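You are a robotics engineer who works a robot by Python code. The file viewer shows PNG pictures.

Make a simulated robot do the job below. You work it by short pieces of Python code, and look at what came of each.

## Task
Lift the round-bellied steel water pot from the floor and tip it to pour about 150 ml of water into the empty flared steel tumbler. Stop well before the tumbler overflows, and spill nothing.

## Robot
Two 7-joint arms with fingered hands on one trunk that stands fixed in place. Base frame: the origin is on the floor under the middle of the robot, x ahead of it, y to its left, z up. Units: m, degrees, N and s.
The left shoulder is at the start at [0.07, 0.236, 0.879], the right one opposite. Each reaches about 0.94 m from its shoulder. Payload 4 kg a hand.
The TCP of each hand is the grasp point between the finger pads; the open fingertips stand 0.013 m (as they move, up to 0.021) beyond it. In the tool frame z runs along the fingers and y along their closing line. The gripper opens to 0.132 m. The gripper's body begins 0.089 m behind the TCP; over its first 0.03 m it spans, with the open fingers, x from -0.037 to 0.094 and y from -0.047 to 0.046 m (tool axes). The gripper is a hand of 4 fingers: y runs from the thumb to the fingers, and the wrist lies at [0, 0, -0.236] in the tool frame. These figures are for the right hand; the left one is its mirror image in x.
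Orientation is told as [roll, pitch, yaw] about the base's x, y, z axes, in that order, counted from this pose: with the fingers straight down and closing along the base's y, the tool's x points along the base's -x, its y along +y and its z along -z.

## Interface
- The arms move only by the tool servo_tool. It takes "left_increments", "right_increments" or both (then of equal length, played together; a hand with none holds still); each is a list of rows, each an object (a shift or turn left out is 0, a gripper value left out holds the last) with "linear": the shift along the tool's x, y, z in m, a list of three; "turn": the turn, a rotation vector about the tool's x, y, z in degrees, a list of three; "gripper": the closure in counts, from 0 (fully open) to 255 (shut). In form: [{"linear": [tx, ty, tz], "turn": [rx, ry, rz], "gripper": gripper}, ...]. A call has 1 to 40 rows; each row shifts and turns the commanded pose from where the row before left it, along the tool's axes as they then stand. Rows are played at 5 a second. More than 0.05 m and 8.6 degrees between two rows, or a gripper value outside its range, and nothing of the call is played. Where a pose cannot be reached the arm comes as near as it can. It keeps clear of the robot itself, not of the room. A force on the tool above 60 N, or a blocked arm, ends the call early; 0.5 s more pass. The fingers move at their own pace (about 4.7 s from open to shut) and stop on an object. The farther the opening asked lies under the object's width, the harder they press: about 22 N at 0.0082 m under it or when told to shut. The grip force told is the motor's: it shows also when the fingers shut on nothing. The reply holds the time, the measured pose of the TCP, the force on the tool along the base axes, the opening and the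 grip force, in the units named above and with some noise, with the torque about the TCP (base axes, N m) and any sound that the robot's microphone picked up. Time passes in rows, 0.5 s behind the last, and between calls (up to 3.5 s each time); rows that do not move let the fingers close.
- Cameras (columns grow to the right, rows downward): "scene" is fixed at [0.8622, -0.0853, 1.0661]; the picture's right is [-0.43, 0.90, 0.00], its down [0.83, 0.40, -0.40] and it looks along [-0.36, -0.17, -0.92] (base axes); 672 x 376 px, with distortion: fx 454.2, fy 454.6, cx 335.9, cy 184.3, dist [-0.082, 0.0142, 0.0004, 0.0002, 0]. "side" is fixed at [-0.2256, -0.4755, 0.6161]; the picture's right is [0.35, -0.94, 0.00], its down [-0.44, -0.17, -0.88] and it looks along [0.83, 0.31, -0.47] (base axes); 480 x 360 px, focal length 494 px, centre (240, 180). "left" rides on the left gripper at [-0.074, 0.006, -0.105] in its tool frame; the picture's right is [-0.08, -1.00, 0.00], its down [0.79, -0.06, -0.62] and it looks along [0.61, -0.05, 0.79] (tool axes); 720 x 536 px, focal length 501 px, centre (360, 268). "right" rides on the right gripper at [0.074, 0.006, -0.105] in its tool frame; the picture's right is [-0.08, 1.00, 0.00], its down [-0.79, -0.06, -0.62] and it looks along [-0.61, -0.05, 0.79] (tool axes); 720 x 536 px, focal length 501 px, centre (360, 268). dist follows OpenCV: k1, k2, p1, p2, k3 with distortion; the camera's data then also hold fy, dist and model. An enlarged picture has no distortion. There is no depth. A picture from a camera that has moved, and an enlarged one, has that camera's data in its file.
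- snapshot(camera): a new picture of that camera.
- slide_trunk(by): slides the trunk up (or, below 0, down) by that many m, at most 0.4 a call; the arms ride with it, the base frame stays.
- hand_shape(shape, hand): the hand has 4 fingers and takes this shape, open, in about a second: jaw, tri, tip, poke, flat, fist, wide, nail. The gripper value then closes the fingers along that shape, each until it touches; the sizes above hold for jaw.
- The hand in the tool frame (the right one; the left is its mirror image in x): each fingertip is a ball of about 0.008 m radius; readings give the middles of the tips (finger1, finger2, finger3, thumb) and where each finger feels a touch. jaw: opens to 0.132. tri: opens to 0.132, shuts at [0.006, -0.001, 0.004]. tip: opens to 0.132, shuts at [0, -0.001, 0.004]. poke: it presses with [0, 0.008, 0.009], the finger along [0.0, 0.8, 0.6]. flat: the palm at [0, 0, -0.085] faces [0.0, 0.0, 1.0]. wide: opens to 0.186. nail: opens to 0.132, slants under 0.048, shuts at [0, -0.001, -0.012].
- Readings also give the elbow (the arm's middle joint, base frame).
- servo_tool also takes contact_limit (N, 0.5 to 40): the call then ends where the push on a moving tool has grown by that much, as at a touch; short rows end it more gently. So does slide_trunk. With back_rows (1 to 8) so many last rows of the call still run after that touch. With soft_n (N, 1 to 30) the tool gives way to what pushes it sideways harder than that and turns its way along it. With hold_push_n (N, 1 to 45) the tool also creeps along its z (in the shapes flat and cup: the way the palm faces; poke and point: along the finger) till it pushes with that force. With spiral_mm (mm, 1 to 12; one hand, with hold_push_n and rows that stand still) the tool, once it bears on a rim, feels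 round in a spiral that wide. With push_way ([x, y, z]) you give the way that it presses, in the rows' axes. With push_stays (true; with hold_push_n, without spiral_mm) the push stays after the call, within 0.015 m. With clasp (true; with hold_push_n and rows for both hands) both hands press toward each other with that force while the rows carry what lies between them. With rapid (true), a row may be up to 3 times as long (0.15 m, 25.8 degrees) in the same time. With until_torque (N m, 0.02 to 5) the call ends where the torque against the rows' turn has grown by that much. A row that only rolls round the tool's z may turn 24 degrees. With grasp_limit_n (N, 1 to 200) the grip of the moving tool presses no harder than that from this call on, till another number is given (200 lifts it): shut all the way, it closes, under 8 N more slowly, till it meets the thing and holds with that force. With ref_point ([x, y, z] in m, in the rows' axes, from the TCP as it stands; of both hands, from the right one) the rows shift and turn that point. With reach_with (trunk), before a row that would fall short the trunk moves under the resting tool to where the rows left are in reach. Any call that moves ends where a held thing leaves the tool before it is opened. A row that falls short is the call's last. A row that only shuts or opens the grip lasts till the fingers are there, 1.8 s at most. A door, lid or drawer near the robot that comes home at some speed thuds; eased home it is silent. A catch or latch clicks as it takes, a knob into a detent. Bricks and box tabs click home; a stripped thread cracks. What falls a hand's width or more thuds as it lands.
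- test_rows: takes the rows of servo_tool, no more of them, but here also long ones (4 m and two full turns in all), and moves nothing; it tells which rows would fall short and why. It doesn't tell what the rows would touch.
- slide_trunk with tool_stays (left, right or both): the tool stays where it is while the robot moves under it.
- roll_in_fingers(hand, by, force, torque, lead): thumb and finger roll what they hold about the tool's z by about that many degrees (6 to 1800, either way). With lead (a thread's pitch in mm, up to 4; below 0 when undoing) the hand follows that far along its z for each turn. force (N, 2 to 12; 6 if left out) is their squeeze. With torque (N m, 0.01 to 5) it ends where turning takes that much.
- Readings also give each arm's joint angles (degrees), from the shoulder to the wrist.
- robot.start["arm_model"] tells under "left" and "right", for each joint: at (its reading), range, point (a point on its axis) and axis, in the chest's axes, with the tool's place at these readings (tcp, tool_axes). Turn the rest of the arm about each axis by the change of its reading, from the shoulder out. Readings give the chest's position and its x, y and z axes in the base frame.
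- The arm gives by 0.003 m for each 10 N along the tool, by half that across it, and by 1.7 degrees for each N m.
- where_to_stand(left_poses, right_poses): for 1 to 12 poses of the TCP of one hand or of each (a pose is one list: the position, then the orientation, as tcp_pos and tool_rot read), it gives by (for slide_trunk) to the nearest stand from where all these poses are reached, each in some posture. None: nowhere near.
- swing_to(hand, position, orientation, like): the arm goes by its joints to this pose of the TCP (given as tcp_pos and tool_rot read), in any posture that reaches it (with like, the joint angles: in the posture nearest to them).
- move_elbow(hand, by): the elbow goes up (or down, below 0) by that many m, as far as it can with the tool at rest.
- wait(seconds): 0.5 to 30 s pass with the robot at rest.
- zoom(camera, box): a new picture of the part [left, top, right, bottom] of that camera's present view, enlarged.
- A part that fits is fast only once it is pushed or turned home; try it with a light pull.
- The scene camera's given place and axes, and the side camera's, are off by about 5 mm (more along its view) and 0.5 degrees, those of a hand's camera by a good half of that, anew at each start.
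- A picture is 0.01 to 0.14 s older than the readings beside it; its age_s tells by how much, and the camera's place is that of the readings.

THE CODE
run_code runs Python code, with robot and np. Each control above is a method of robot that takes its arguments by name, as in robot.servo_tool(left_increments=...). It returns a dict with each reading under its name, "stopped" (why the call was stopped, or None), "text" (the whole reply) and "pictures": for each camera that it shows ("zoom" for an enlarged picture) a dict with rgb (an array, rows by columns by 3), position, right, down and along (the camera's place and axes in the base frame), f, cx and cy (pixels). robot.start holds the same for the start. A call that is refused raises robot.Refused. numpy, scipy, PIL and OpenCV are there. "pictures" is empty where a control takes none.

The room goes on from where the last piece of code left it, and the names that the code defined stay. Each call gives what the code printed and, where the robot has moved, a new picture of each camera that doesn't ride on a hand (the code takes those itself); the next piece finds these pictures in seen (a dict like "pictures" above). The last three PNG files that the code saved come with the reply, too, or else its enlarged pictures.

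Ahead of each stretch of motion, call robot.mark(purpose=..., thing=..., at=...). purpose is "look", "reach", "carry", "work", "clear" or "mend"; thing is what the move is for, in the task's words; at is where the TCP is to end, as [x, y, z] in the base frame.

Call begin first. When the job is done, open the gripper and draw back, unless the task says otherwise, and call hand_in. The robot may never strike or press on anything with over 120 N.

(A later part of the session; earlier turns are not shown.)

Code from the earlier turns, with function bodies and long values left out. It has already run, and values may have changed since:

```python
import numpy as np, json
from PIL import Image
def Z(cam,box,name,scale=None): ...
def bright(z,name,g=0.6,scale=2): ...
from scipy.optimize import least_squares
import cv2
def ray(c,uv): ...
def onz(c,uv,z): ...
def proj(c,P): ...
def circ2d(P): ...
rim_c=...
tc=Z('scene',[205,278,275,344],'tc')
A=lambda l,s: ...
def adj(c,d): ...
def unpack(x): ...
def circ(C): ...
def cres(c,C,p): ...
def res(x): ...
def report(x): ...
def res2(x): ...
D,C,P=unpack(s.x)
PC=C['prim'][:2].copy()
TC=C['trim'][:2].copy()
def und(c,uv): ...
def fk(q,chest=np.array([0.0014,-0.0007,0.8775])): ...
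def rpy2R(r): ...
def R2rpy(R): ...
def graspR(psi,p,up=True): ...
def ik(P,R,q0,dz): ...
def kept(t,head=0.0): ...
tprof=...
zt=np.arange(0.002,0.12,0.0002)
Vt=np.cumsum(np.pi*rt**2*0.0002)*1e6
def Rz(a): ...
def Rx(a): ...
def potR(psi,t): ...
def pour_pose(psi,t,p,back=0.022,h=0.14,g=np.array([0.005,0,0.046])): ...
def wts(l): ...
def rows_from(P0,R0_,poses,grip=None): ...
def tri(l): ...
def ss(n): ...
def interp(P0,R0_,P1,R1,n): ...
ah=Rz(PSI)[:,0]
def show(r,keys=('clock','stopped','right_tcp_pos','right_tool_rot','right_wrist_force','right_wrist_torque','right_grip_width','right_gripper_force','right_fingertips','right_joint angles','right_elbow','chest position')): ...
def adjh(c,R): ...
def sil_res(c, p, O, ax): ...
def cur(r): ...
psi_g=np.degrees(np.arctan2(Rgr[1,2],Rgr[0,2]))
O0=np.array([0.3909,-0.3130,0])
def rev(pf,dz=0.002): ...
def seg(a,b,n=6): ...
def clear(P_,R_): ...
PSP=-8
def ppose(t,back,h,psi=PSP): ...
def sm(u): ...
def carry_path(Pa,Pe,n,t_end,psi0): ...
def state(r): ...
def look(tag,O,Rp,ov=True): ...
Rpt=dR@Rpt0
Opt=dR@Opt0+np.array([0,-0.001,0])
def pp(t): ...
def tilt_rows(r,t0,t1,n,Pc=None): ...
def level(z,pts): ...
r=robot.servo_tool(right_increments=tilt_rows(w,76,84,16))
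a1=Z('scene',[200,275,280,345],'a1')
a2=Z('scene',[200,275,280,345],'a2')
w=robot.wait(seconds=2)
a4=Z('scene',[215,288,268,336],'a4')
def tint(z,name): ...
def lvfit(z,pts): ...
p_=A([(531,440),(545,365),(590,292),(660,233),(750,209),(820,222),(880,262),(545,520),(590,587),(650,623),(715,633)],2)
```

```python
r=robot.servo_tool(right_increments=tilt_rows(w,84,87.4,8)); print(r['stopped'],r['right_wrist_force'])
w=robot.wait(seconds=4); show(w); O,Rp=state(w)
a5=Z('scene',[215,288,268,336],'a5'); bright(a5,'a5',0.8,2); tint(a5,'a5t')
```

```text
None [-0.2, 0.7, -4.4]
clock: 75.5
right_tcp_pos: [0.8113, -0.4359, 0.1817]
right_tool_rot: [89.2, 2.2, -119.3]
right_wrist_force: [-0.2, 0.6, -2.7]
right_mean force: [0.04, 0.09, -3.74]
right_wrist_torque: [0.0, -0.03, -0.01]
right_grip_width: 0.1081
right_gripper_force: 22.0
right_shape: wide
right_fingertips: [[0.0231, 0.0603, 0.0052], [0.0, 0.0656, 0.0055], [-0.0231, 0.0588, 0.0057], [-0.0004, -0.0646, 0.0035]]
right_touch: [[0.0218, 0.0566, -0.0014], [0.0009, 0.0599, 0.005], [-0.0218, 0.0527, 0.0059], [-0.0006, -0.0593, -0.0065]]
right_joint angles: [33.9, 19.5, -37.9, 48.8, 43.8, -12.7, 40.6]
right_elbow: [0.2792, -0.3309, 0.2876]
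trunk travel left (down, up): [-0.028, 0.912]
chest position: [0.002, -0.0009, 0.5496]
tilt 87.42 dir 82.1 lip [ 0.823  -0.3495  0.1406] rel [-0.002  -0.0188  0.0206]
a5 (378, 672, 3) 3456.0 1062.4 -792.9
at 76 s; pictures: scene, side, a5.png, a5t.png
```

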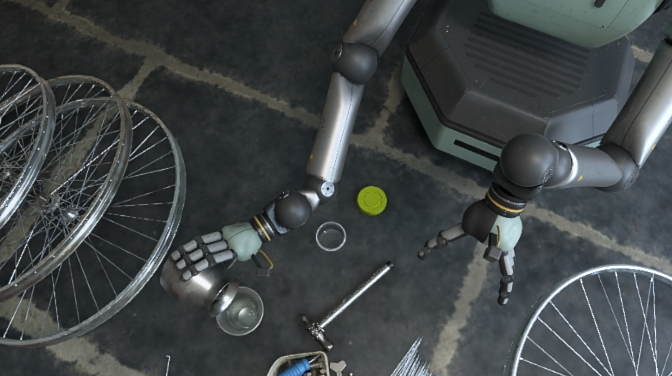

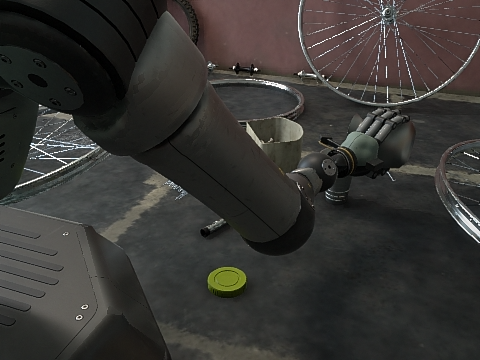

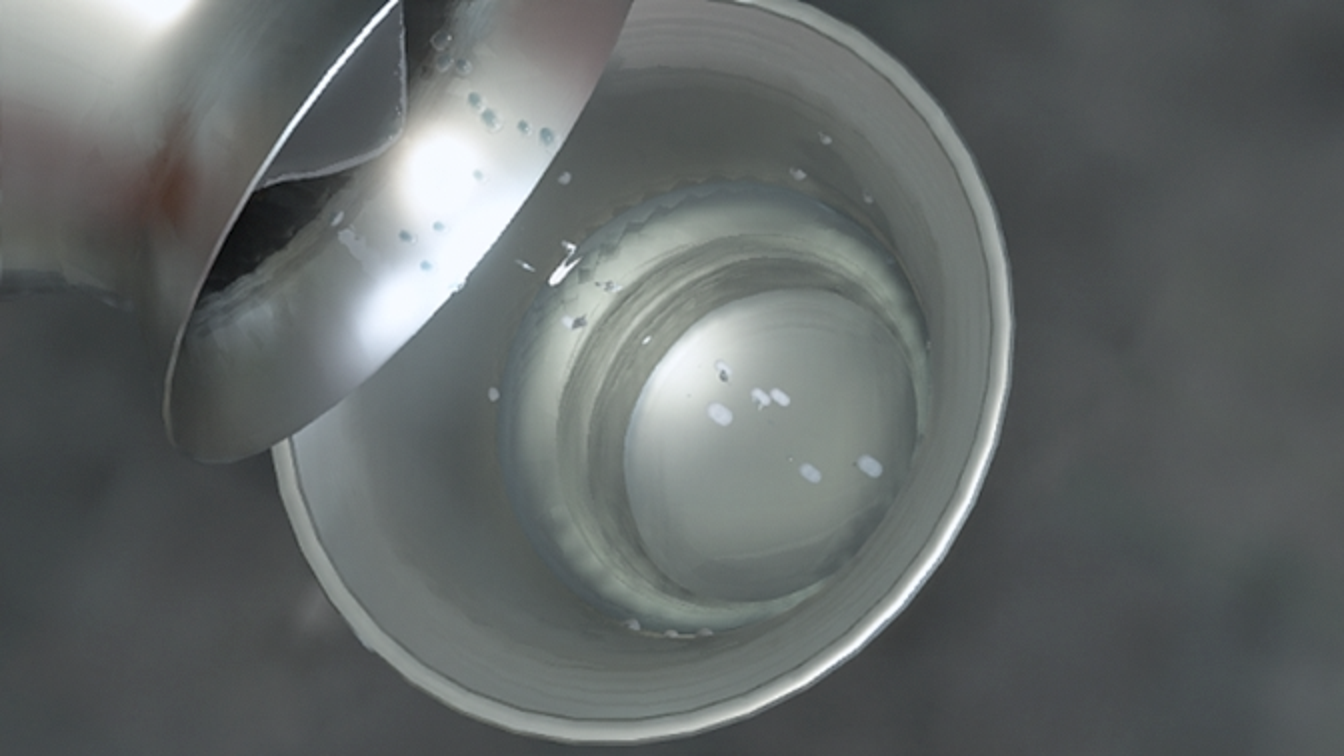

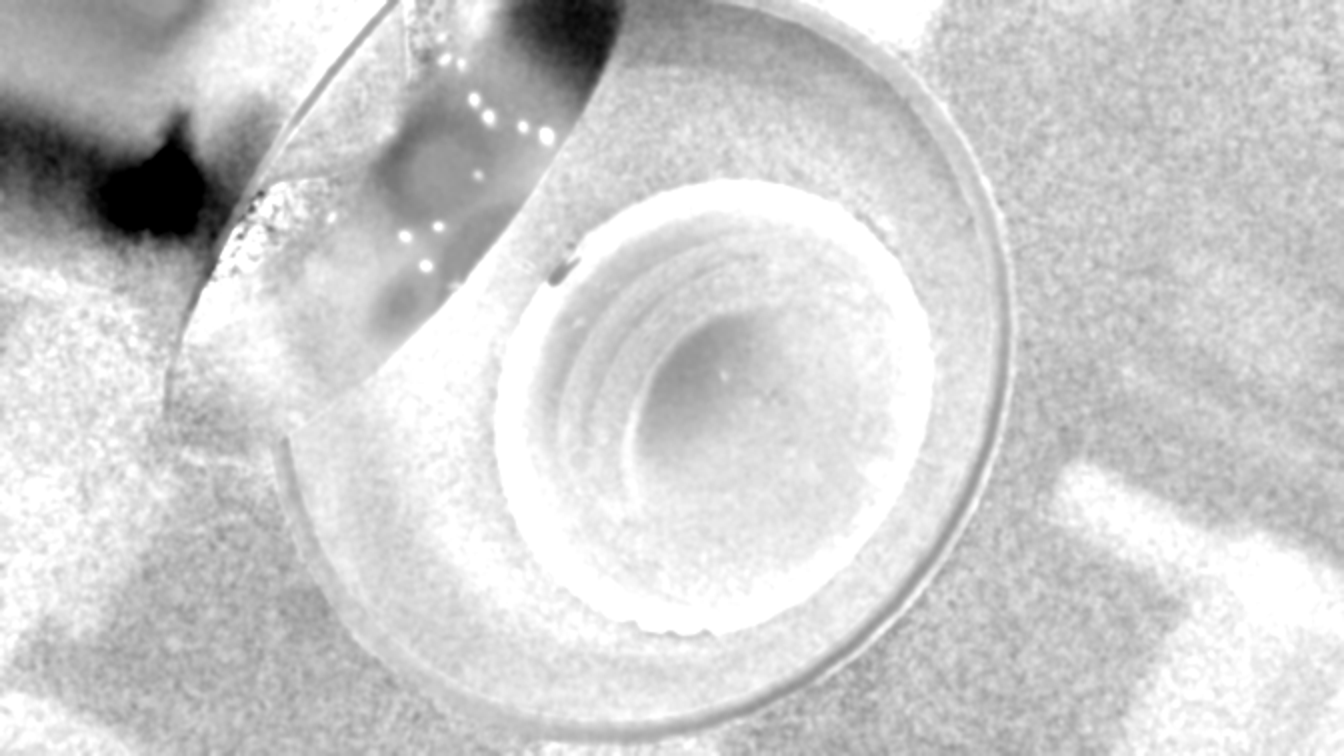

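```python
p_=A([(497,420),(511,345),(590,231),(660,193),(735,180),(810,196),(875,236),(915,295),(512,505),(555,575),(610,617),(750,624),(850,560),(933,375)],2)
level(a5,p_[:5]); lvfit(a5,p_)
```

```text
level [0.0676 0.068  0.0692 0.069  0.0688] ml 160.09155160188155
z,r,dx [ 0.0717  0.0304 -0.0003] bottom 0.002 ml 158.34531100444997
z,r,dx [ 0.0717  0.0304 -0.0003] bottom 0.004 ml 153.8035562296614
at 76 s; pictures: none, as the robot has not moved
```

```python
robot.mark(purpose='work',thing='steel water pot: tip back to end the pour',at=[float(v) for v in pp(48)[0]])
r=robot.servo_tool(right_increments=tilt_rows(w,87.4,48,18)); print(r['stopped']); state(r)
Pn,Rn=cur(r)
Rd=potR(psi_g,0)@Rpt.T; Pd=O0-Rd@Opt; Ph=Pd+[0,0,0.012]; print(Pd)
n=40; path=[]
cp=[Pn,Pn+[-0.10,-0.025,0.005],np.array([0.52,-0.41,0.16]),Ph+[0,0,0.11],Ph]
from math import comb
for k in range(1,n+1):
    u=k/n; s=sm(u)
    P_=sum(comb(4,i)*s**i*(1-s)**(4-i)*cp[i] for i in range(5))
    path.append((P_,potR(PSP+(psi_g-PSP)*sm((u-0.12)/0.75),48*(1-sm(u/0.55)))@Rpt.T))
cl=np.array([clear(*p) for p in path]); print(cl.min(0))
rr=rows_from(Pn,Rn,path); t_=robot.test_rows(right_increments=rr)['text']; print(t_)
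if r['stopped'] is None and t_.startswith('every') and cl.min()>0.01:
    robot.mark(purpose='carry',thing='steel water pot',at=[float(v) for v in Pd])
    r=robot.servo_tool(right_increments=rr); show(r); print(cur(r)[0]+cur(r)[1]@Opt,(cur(r)[1]@Rpt)[:,2])
    h6=robot.snapshot(camera='right')['pictures']['right']; bright(h6,'h6',0.7,1.5)
```

```text
None
tilt 48.41 dir 81.9 lip [ 0.8239 -0.3646  0.1701] rel [ 0.001  -0.0338  0.0501]
[ 0.392  -0.3135  0.0447]
[0.018 0.025 0.093 0.106 0.012]
every row is in reach
right fingertips at the last pose, as now bent (base frame): [[0.448, -0.338, 0.076], [0.447, -0.348, 0.055], [0.438, -0.35, 0.033], [0.34, -0.273, 0.055]]
clock: 88.7
right_tcp_pos: [0.3913, -0.3133, 0.0555]
right_tool_rot: [0.1, 68.9, -125.4]
right_wrist_force: [1.1, 0.1, -3.7]
right_wrist_torque: [-0.02, 0.02, -0.04]
right_grip_width: 0.1078
right_gripper_force: 21.4
right_shape: wide
right_fingertips: [[0.023, 0.0606, 0.0038], [0.0, 0.0656, 0.0055], [-0.0231, 0.0588, 0.0057], [-0.0004, -0.0641, 0.0036]]
right_touch: [[0.0221, 0.0575, -0.0005], [0.0002, 0.0607, 0.0051], [-0.0224, 0.0531, 0.006], [-0.0014, -0.0583, -0.0059]]
right_joint angles: [-29.9, 45.3, 9.1, 92.7, -48.9, 28.9, 100.7]
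right_elbow: [-0.027, -0.4875, 0.3229]
right joints allow a turn about the tool's z of: [80.0, -300.0]
trunk travel left (down, up): [-0.028, 0.912]
chest position: [0.001, -0.0023, 0.5489]
[ 0.3902 -0.3125  0.0108] [-0.0002 -0.0063  1.    ]
at 89 s; pictures: scene, side, h6.png
```

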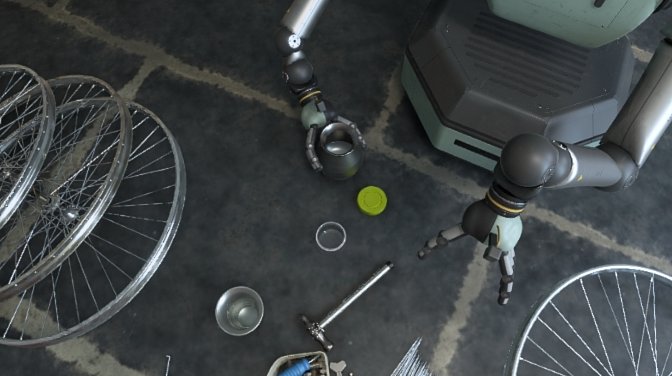

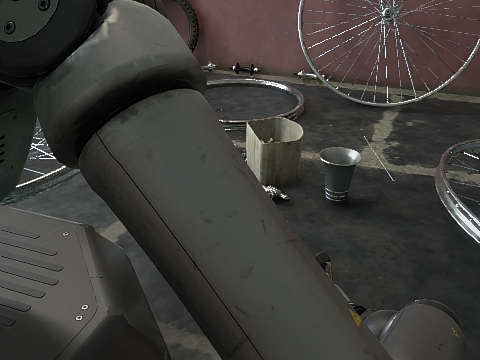

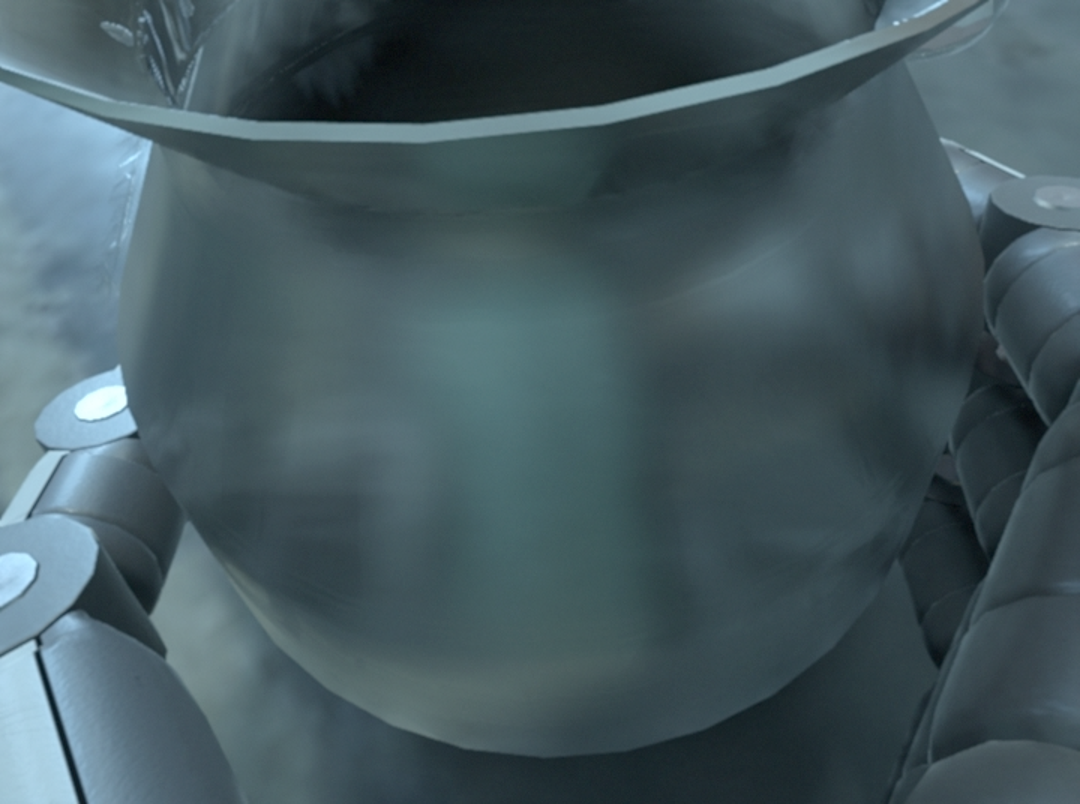

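```python
Pn,Rn=cur(r)
dzs=np.cumsum([0.002,0.003,0.002,0.0015,0.0015,0.001,0.001,0.001,0.001])
r=robot.servo_tool(right_increments=rows_from(Pn,Rn,[(Pn-[0,0,d],Rn) for d in dzs]),contact_limit=4); show(r)
```

```text
clock: 91.2
right_tcp_pos: [0.3923, -0.3144, 0.0447]
right_tool_rot: [0.1, 68.9, -125.5]
right_wrist_force: [-0.9, 0.3, -3.3]
right_wrist_torque: [0.01, -0.01, -0.02]
right_grip_width: 0.1078
right_gripper_force: 21.9
right_shape: wide
right_fingertips: [[0.023, 0.0606, 0.0038], [0.0, 0.0656, 0.0055], [-0.0231, 0.0588, 0.0057], [-0.0004, -0.0641, 0.0036]]
right_touch: [[0.0214, 0.0569, -0.0008], [0.0011, 0.0603, 0.0057], [-0.0219, 0.054, 0.0062], [-0.0015, -0.0574, -0.0062]]
right_joint angles: [-28.3, 45.1, 7.3, 90.4, -48.8, 29.4, 99.3]
right_elbow: [-0.0162, -0.4813, 0.3191]
right joints allow a turn about the tool's z of: [90.0, -300.0]
trunk travel left (down, up): [-0.028, 0.912]
chest position: [0.001, -0.0023, 0.5489]
stopped in row 9 (right hand): the force on the tool changed by as much as was asked; the commanded pose now lies on the row's line, as far along as the tool got
at 91 s; pictures: scene, side
```

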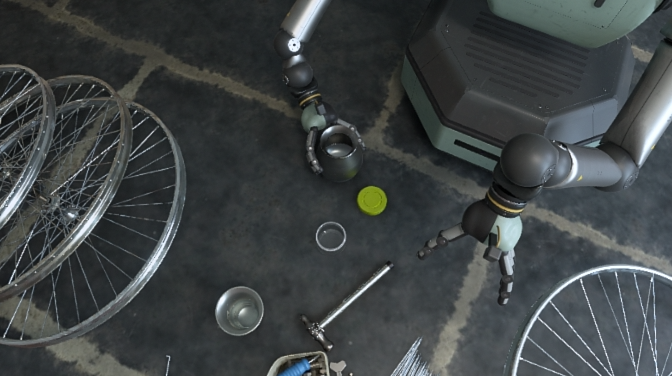

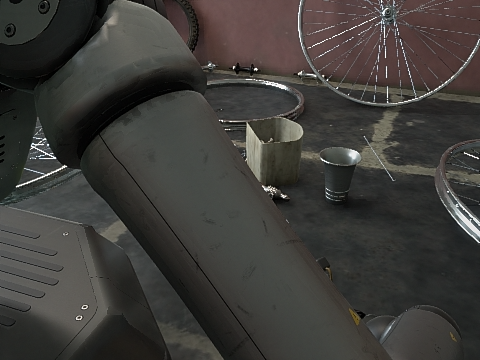

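```python
Pn,Rn=cur(r)
Pout=Pn-0.13*ah+[0,0,0.11]
robot.mark(purpose='clear',thing='steel water pot',at=[float(v) for v in Pout])
P1=Pn-[0,0,0.0007]
r=robot.servo_tool(right_increments=rows_from(Pn,Rn,[(P1,Rn)])+[{'gripper':30}]); show(r)
if r['right_grip_width']>0.14:
    cp=[P1,P1-0.09*ah+[0,0,0.02],Pout]
    path=[((1-s)**2*cp[0]+2*s*(1-s)*cp[1]+s*s*cp[2],Rn) for s in ss(12)]
    rr=rows_from(P1,Rn,path,grip=0); t_=robot.test_rows(right_increments=rr)['text']; print(t_)
    if t_.startswith('every'):
        r=robot.servo_tool(right_increments=rr); show(r)
f1=Z('scene',[215,288,268,336],'f1'); bright(f1,'f1',0.8,2)
f2=Z('scene',[305,120,375,186],'f2'); bright(f2,'f2',0.7,2)
f3=Z('scene',[130,110,420,370],'f3'); bright(f3,'f3',0.7,2)
```

```text
clock: 93.5
right_tcp_pos: [0.3921, -0.3143, 0.0435]
right_tool_rot: [0.2, 68.9, -125.4]
right_wrist_force: [0.3, 0.1, -0.3]
right_wrist_torque: [0.03, -0.01, 0.04]
right_grip_width: 0.1632
right_gripper_force: 0.1
right_shape: wide
right_fingertips: [[0.0232, 0.0907, -0.0041], [-0.0003, 0.0904, -0.0051], [-0.0233, 0.0898, -0.0045], [-0.0004, -0.091, -0.0065]]
right_joint angles: [-28.1, 45.0, 7.0, 89.9, -48.8, 29.7, 99.0]
right_elbow: [-0.019, -0.4869, 0.3191]
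right joints allow a turn about the tool's z of: [90.0, -300.0]
trunk travel left (down, up): [-0.028, 0.912]
chest position: [0.0009, -0.0022, 0.5489]
every row is in reach
right fingertips at the last pose, as now bent (base frame): [[0.393, -0.47, 0.178], [0.388, -0.476, 0.157], [0.383, -0.483, 0.135], [0.24, -0.373, 0.156]]
clock: 96.1
right_tcp_pos: [0.3174, -0.4188, 0.1546]
right_tool_rot: [0.4, 68.9, -125.3]
right_wrist_force: [-0.2, 0.6, -1.0]
right_wrist_torque: [0.03, 0.04, -0.02]
right_grip_width: 0.1862
right_gripper_force: 0.0
right_shape: wide
right_fingertips: [[0.0232, 0.1023, -0.013], [-0.0002, 0.1028, -0.0127], [-0.0234, 0.1022, -0.0131], [-0.0006, -0.102, -0.0154]]
right_joint angles: [-52.0, 49.0, 38.8, 97.4, -61.4, 41.8, 100.6]
right_elbow: [-0.0811, -0.5093, 0.4009]
right joints allow a turn about the tool's z of: [80.0, -280.0]
trunk travel left (down, up): [-0.028, 0.912]
chest position: [0.0007, -0.0023, 0.5494]
f1 (378, 672, 3) 3456.0 1062.4 -792.9
f2 (378, 672, 3) 2594.2 312.4 367.6
f3 (378, 672, 3) 642.5 425.6 107.0
at 96 s; pictures: scene, side, f1.png, f2.png, f3.png
```

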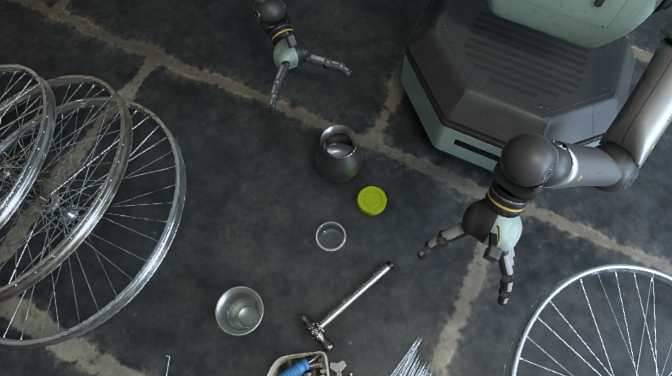

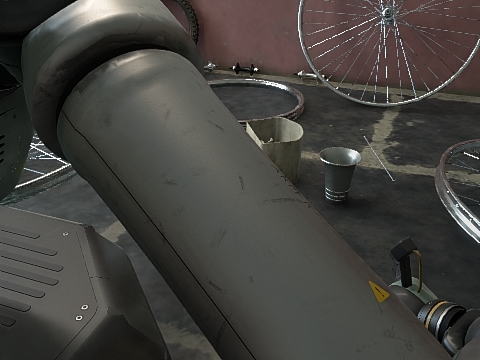

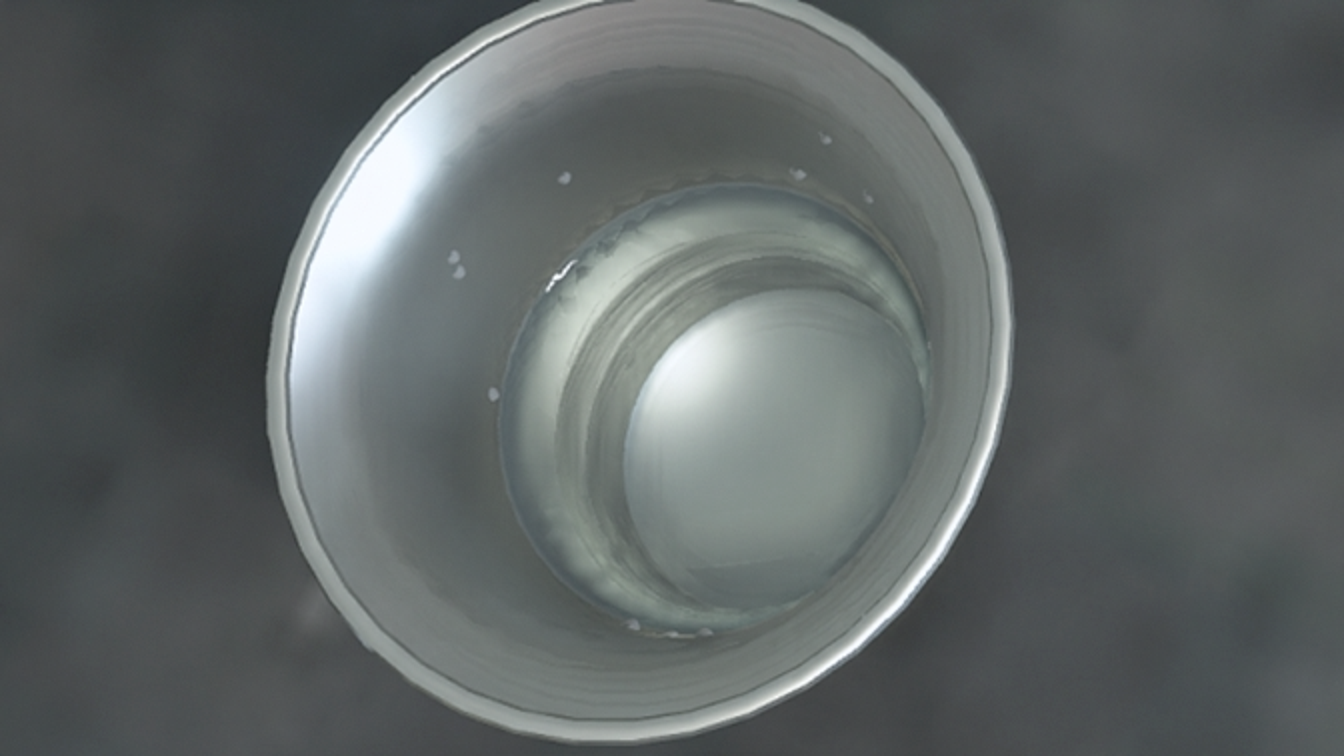

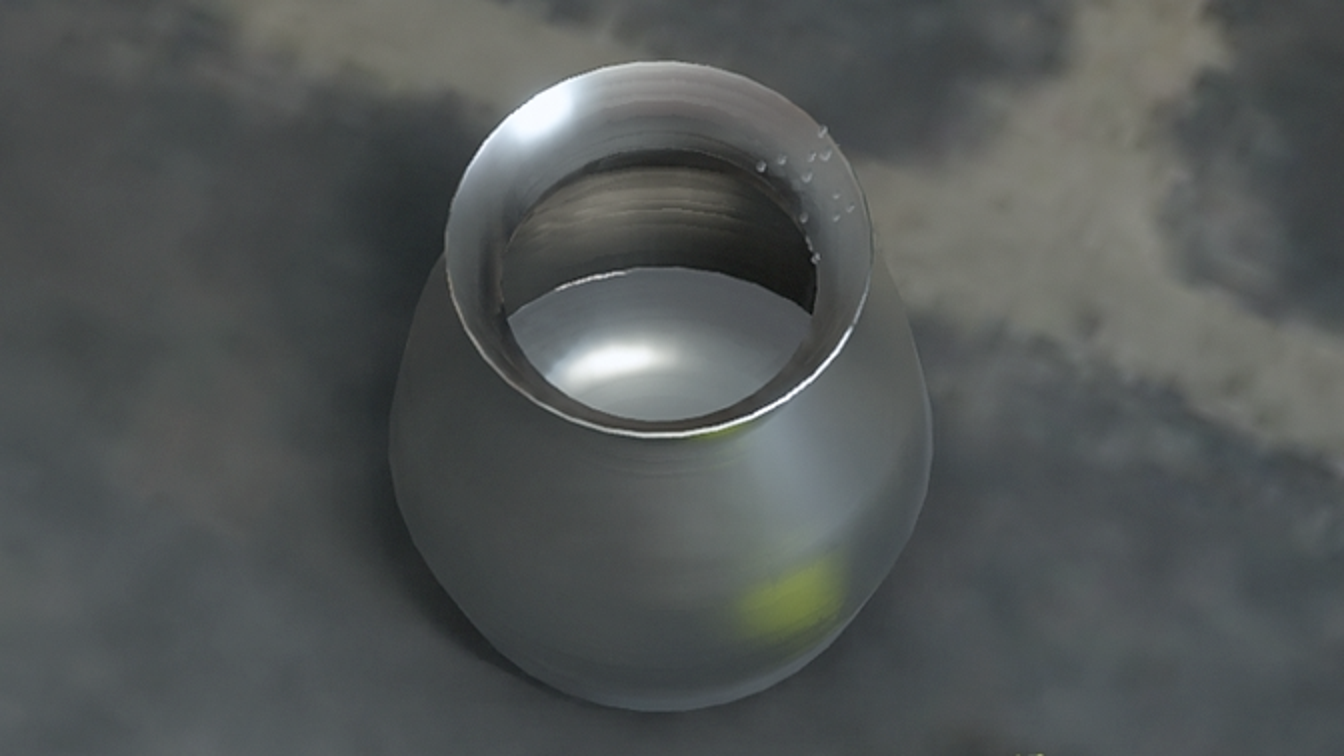

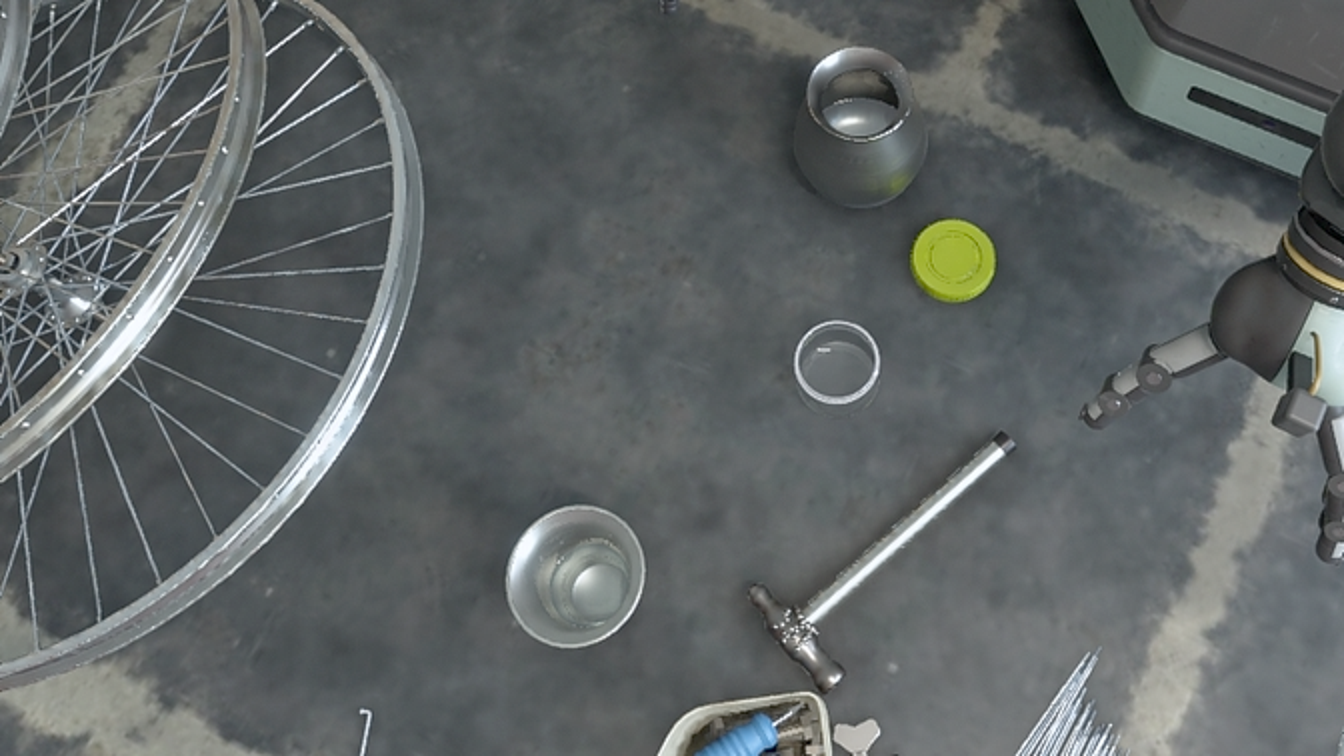

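```python
p_=A([(499,420),(513,345),(592,236),(660,197),(735,183),(810,198),(875,237),(915,297),(513,503),(557,573),(610,615),(750,624)],2)
level(f1,p_[:5]); lvfit(f1,p_)
print(circ2d(onz(adj(f2,D['scene']),rim_c+np.array([-9,-2])/2,0.13))[:2],PC)
```

```text
level [0.0668 0.0674 0.0672 0.0674 0.0672] ml 155.16509085975144
z,r,dx [ 0.0695  0.0304 -0.0002] bottom 0.002 ml 153.30518633146326
z,r,dx [ 0.0695  0.0304 -0.0002] bottom 0.004 ml 148.76262310283172
(np.float64(0.3909878738070471), np.float64(-0.3155729857535012)) [ 0.3906 -0.3136]
at 96 s; pictures: none, as the robot has not moved
```

Request:
hand_in()

```text
Handed in.
```

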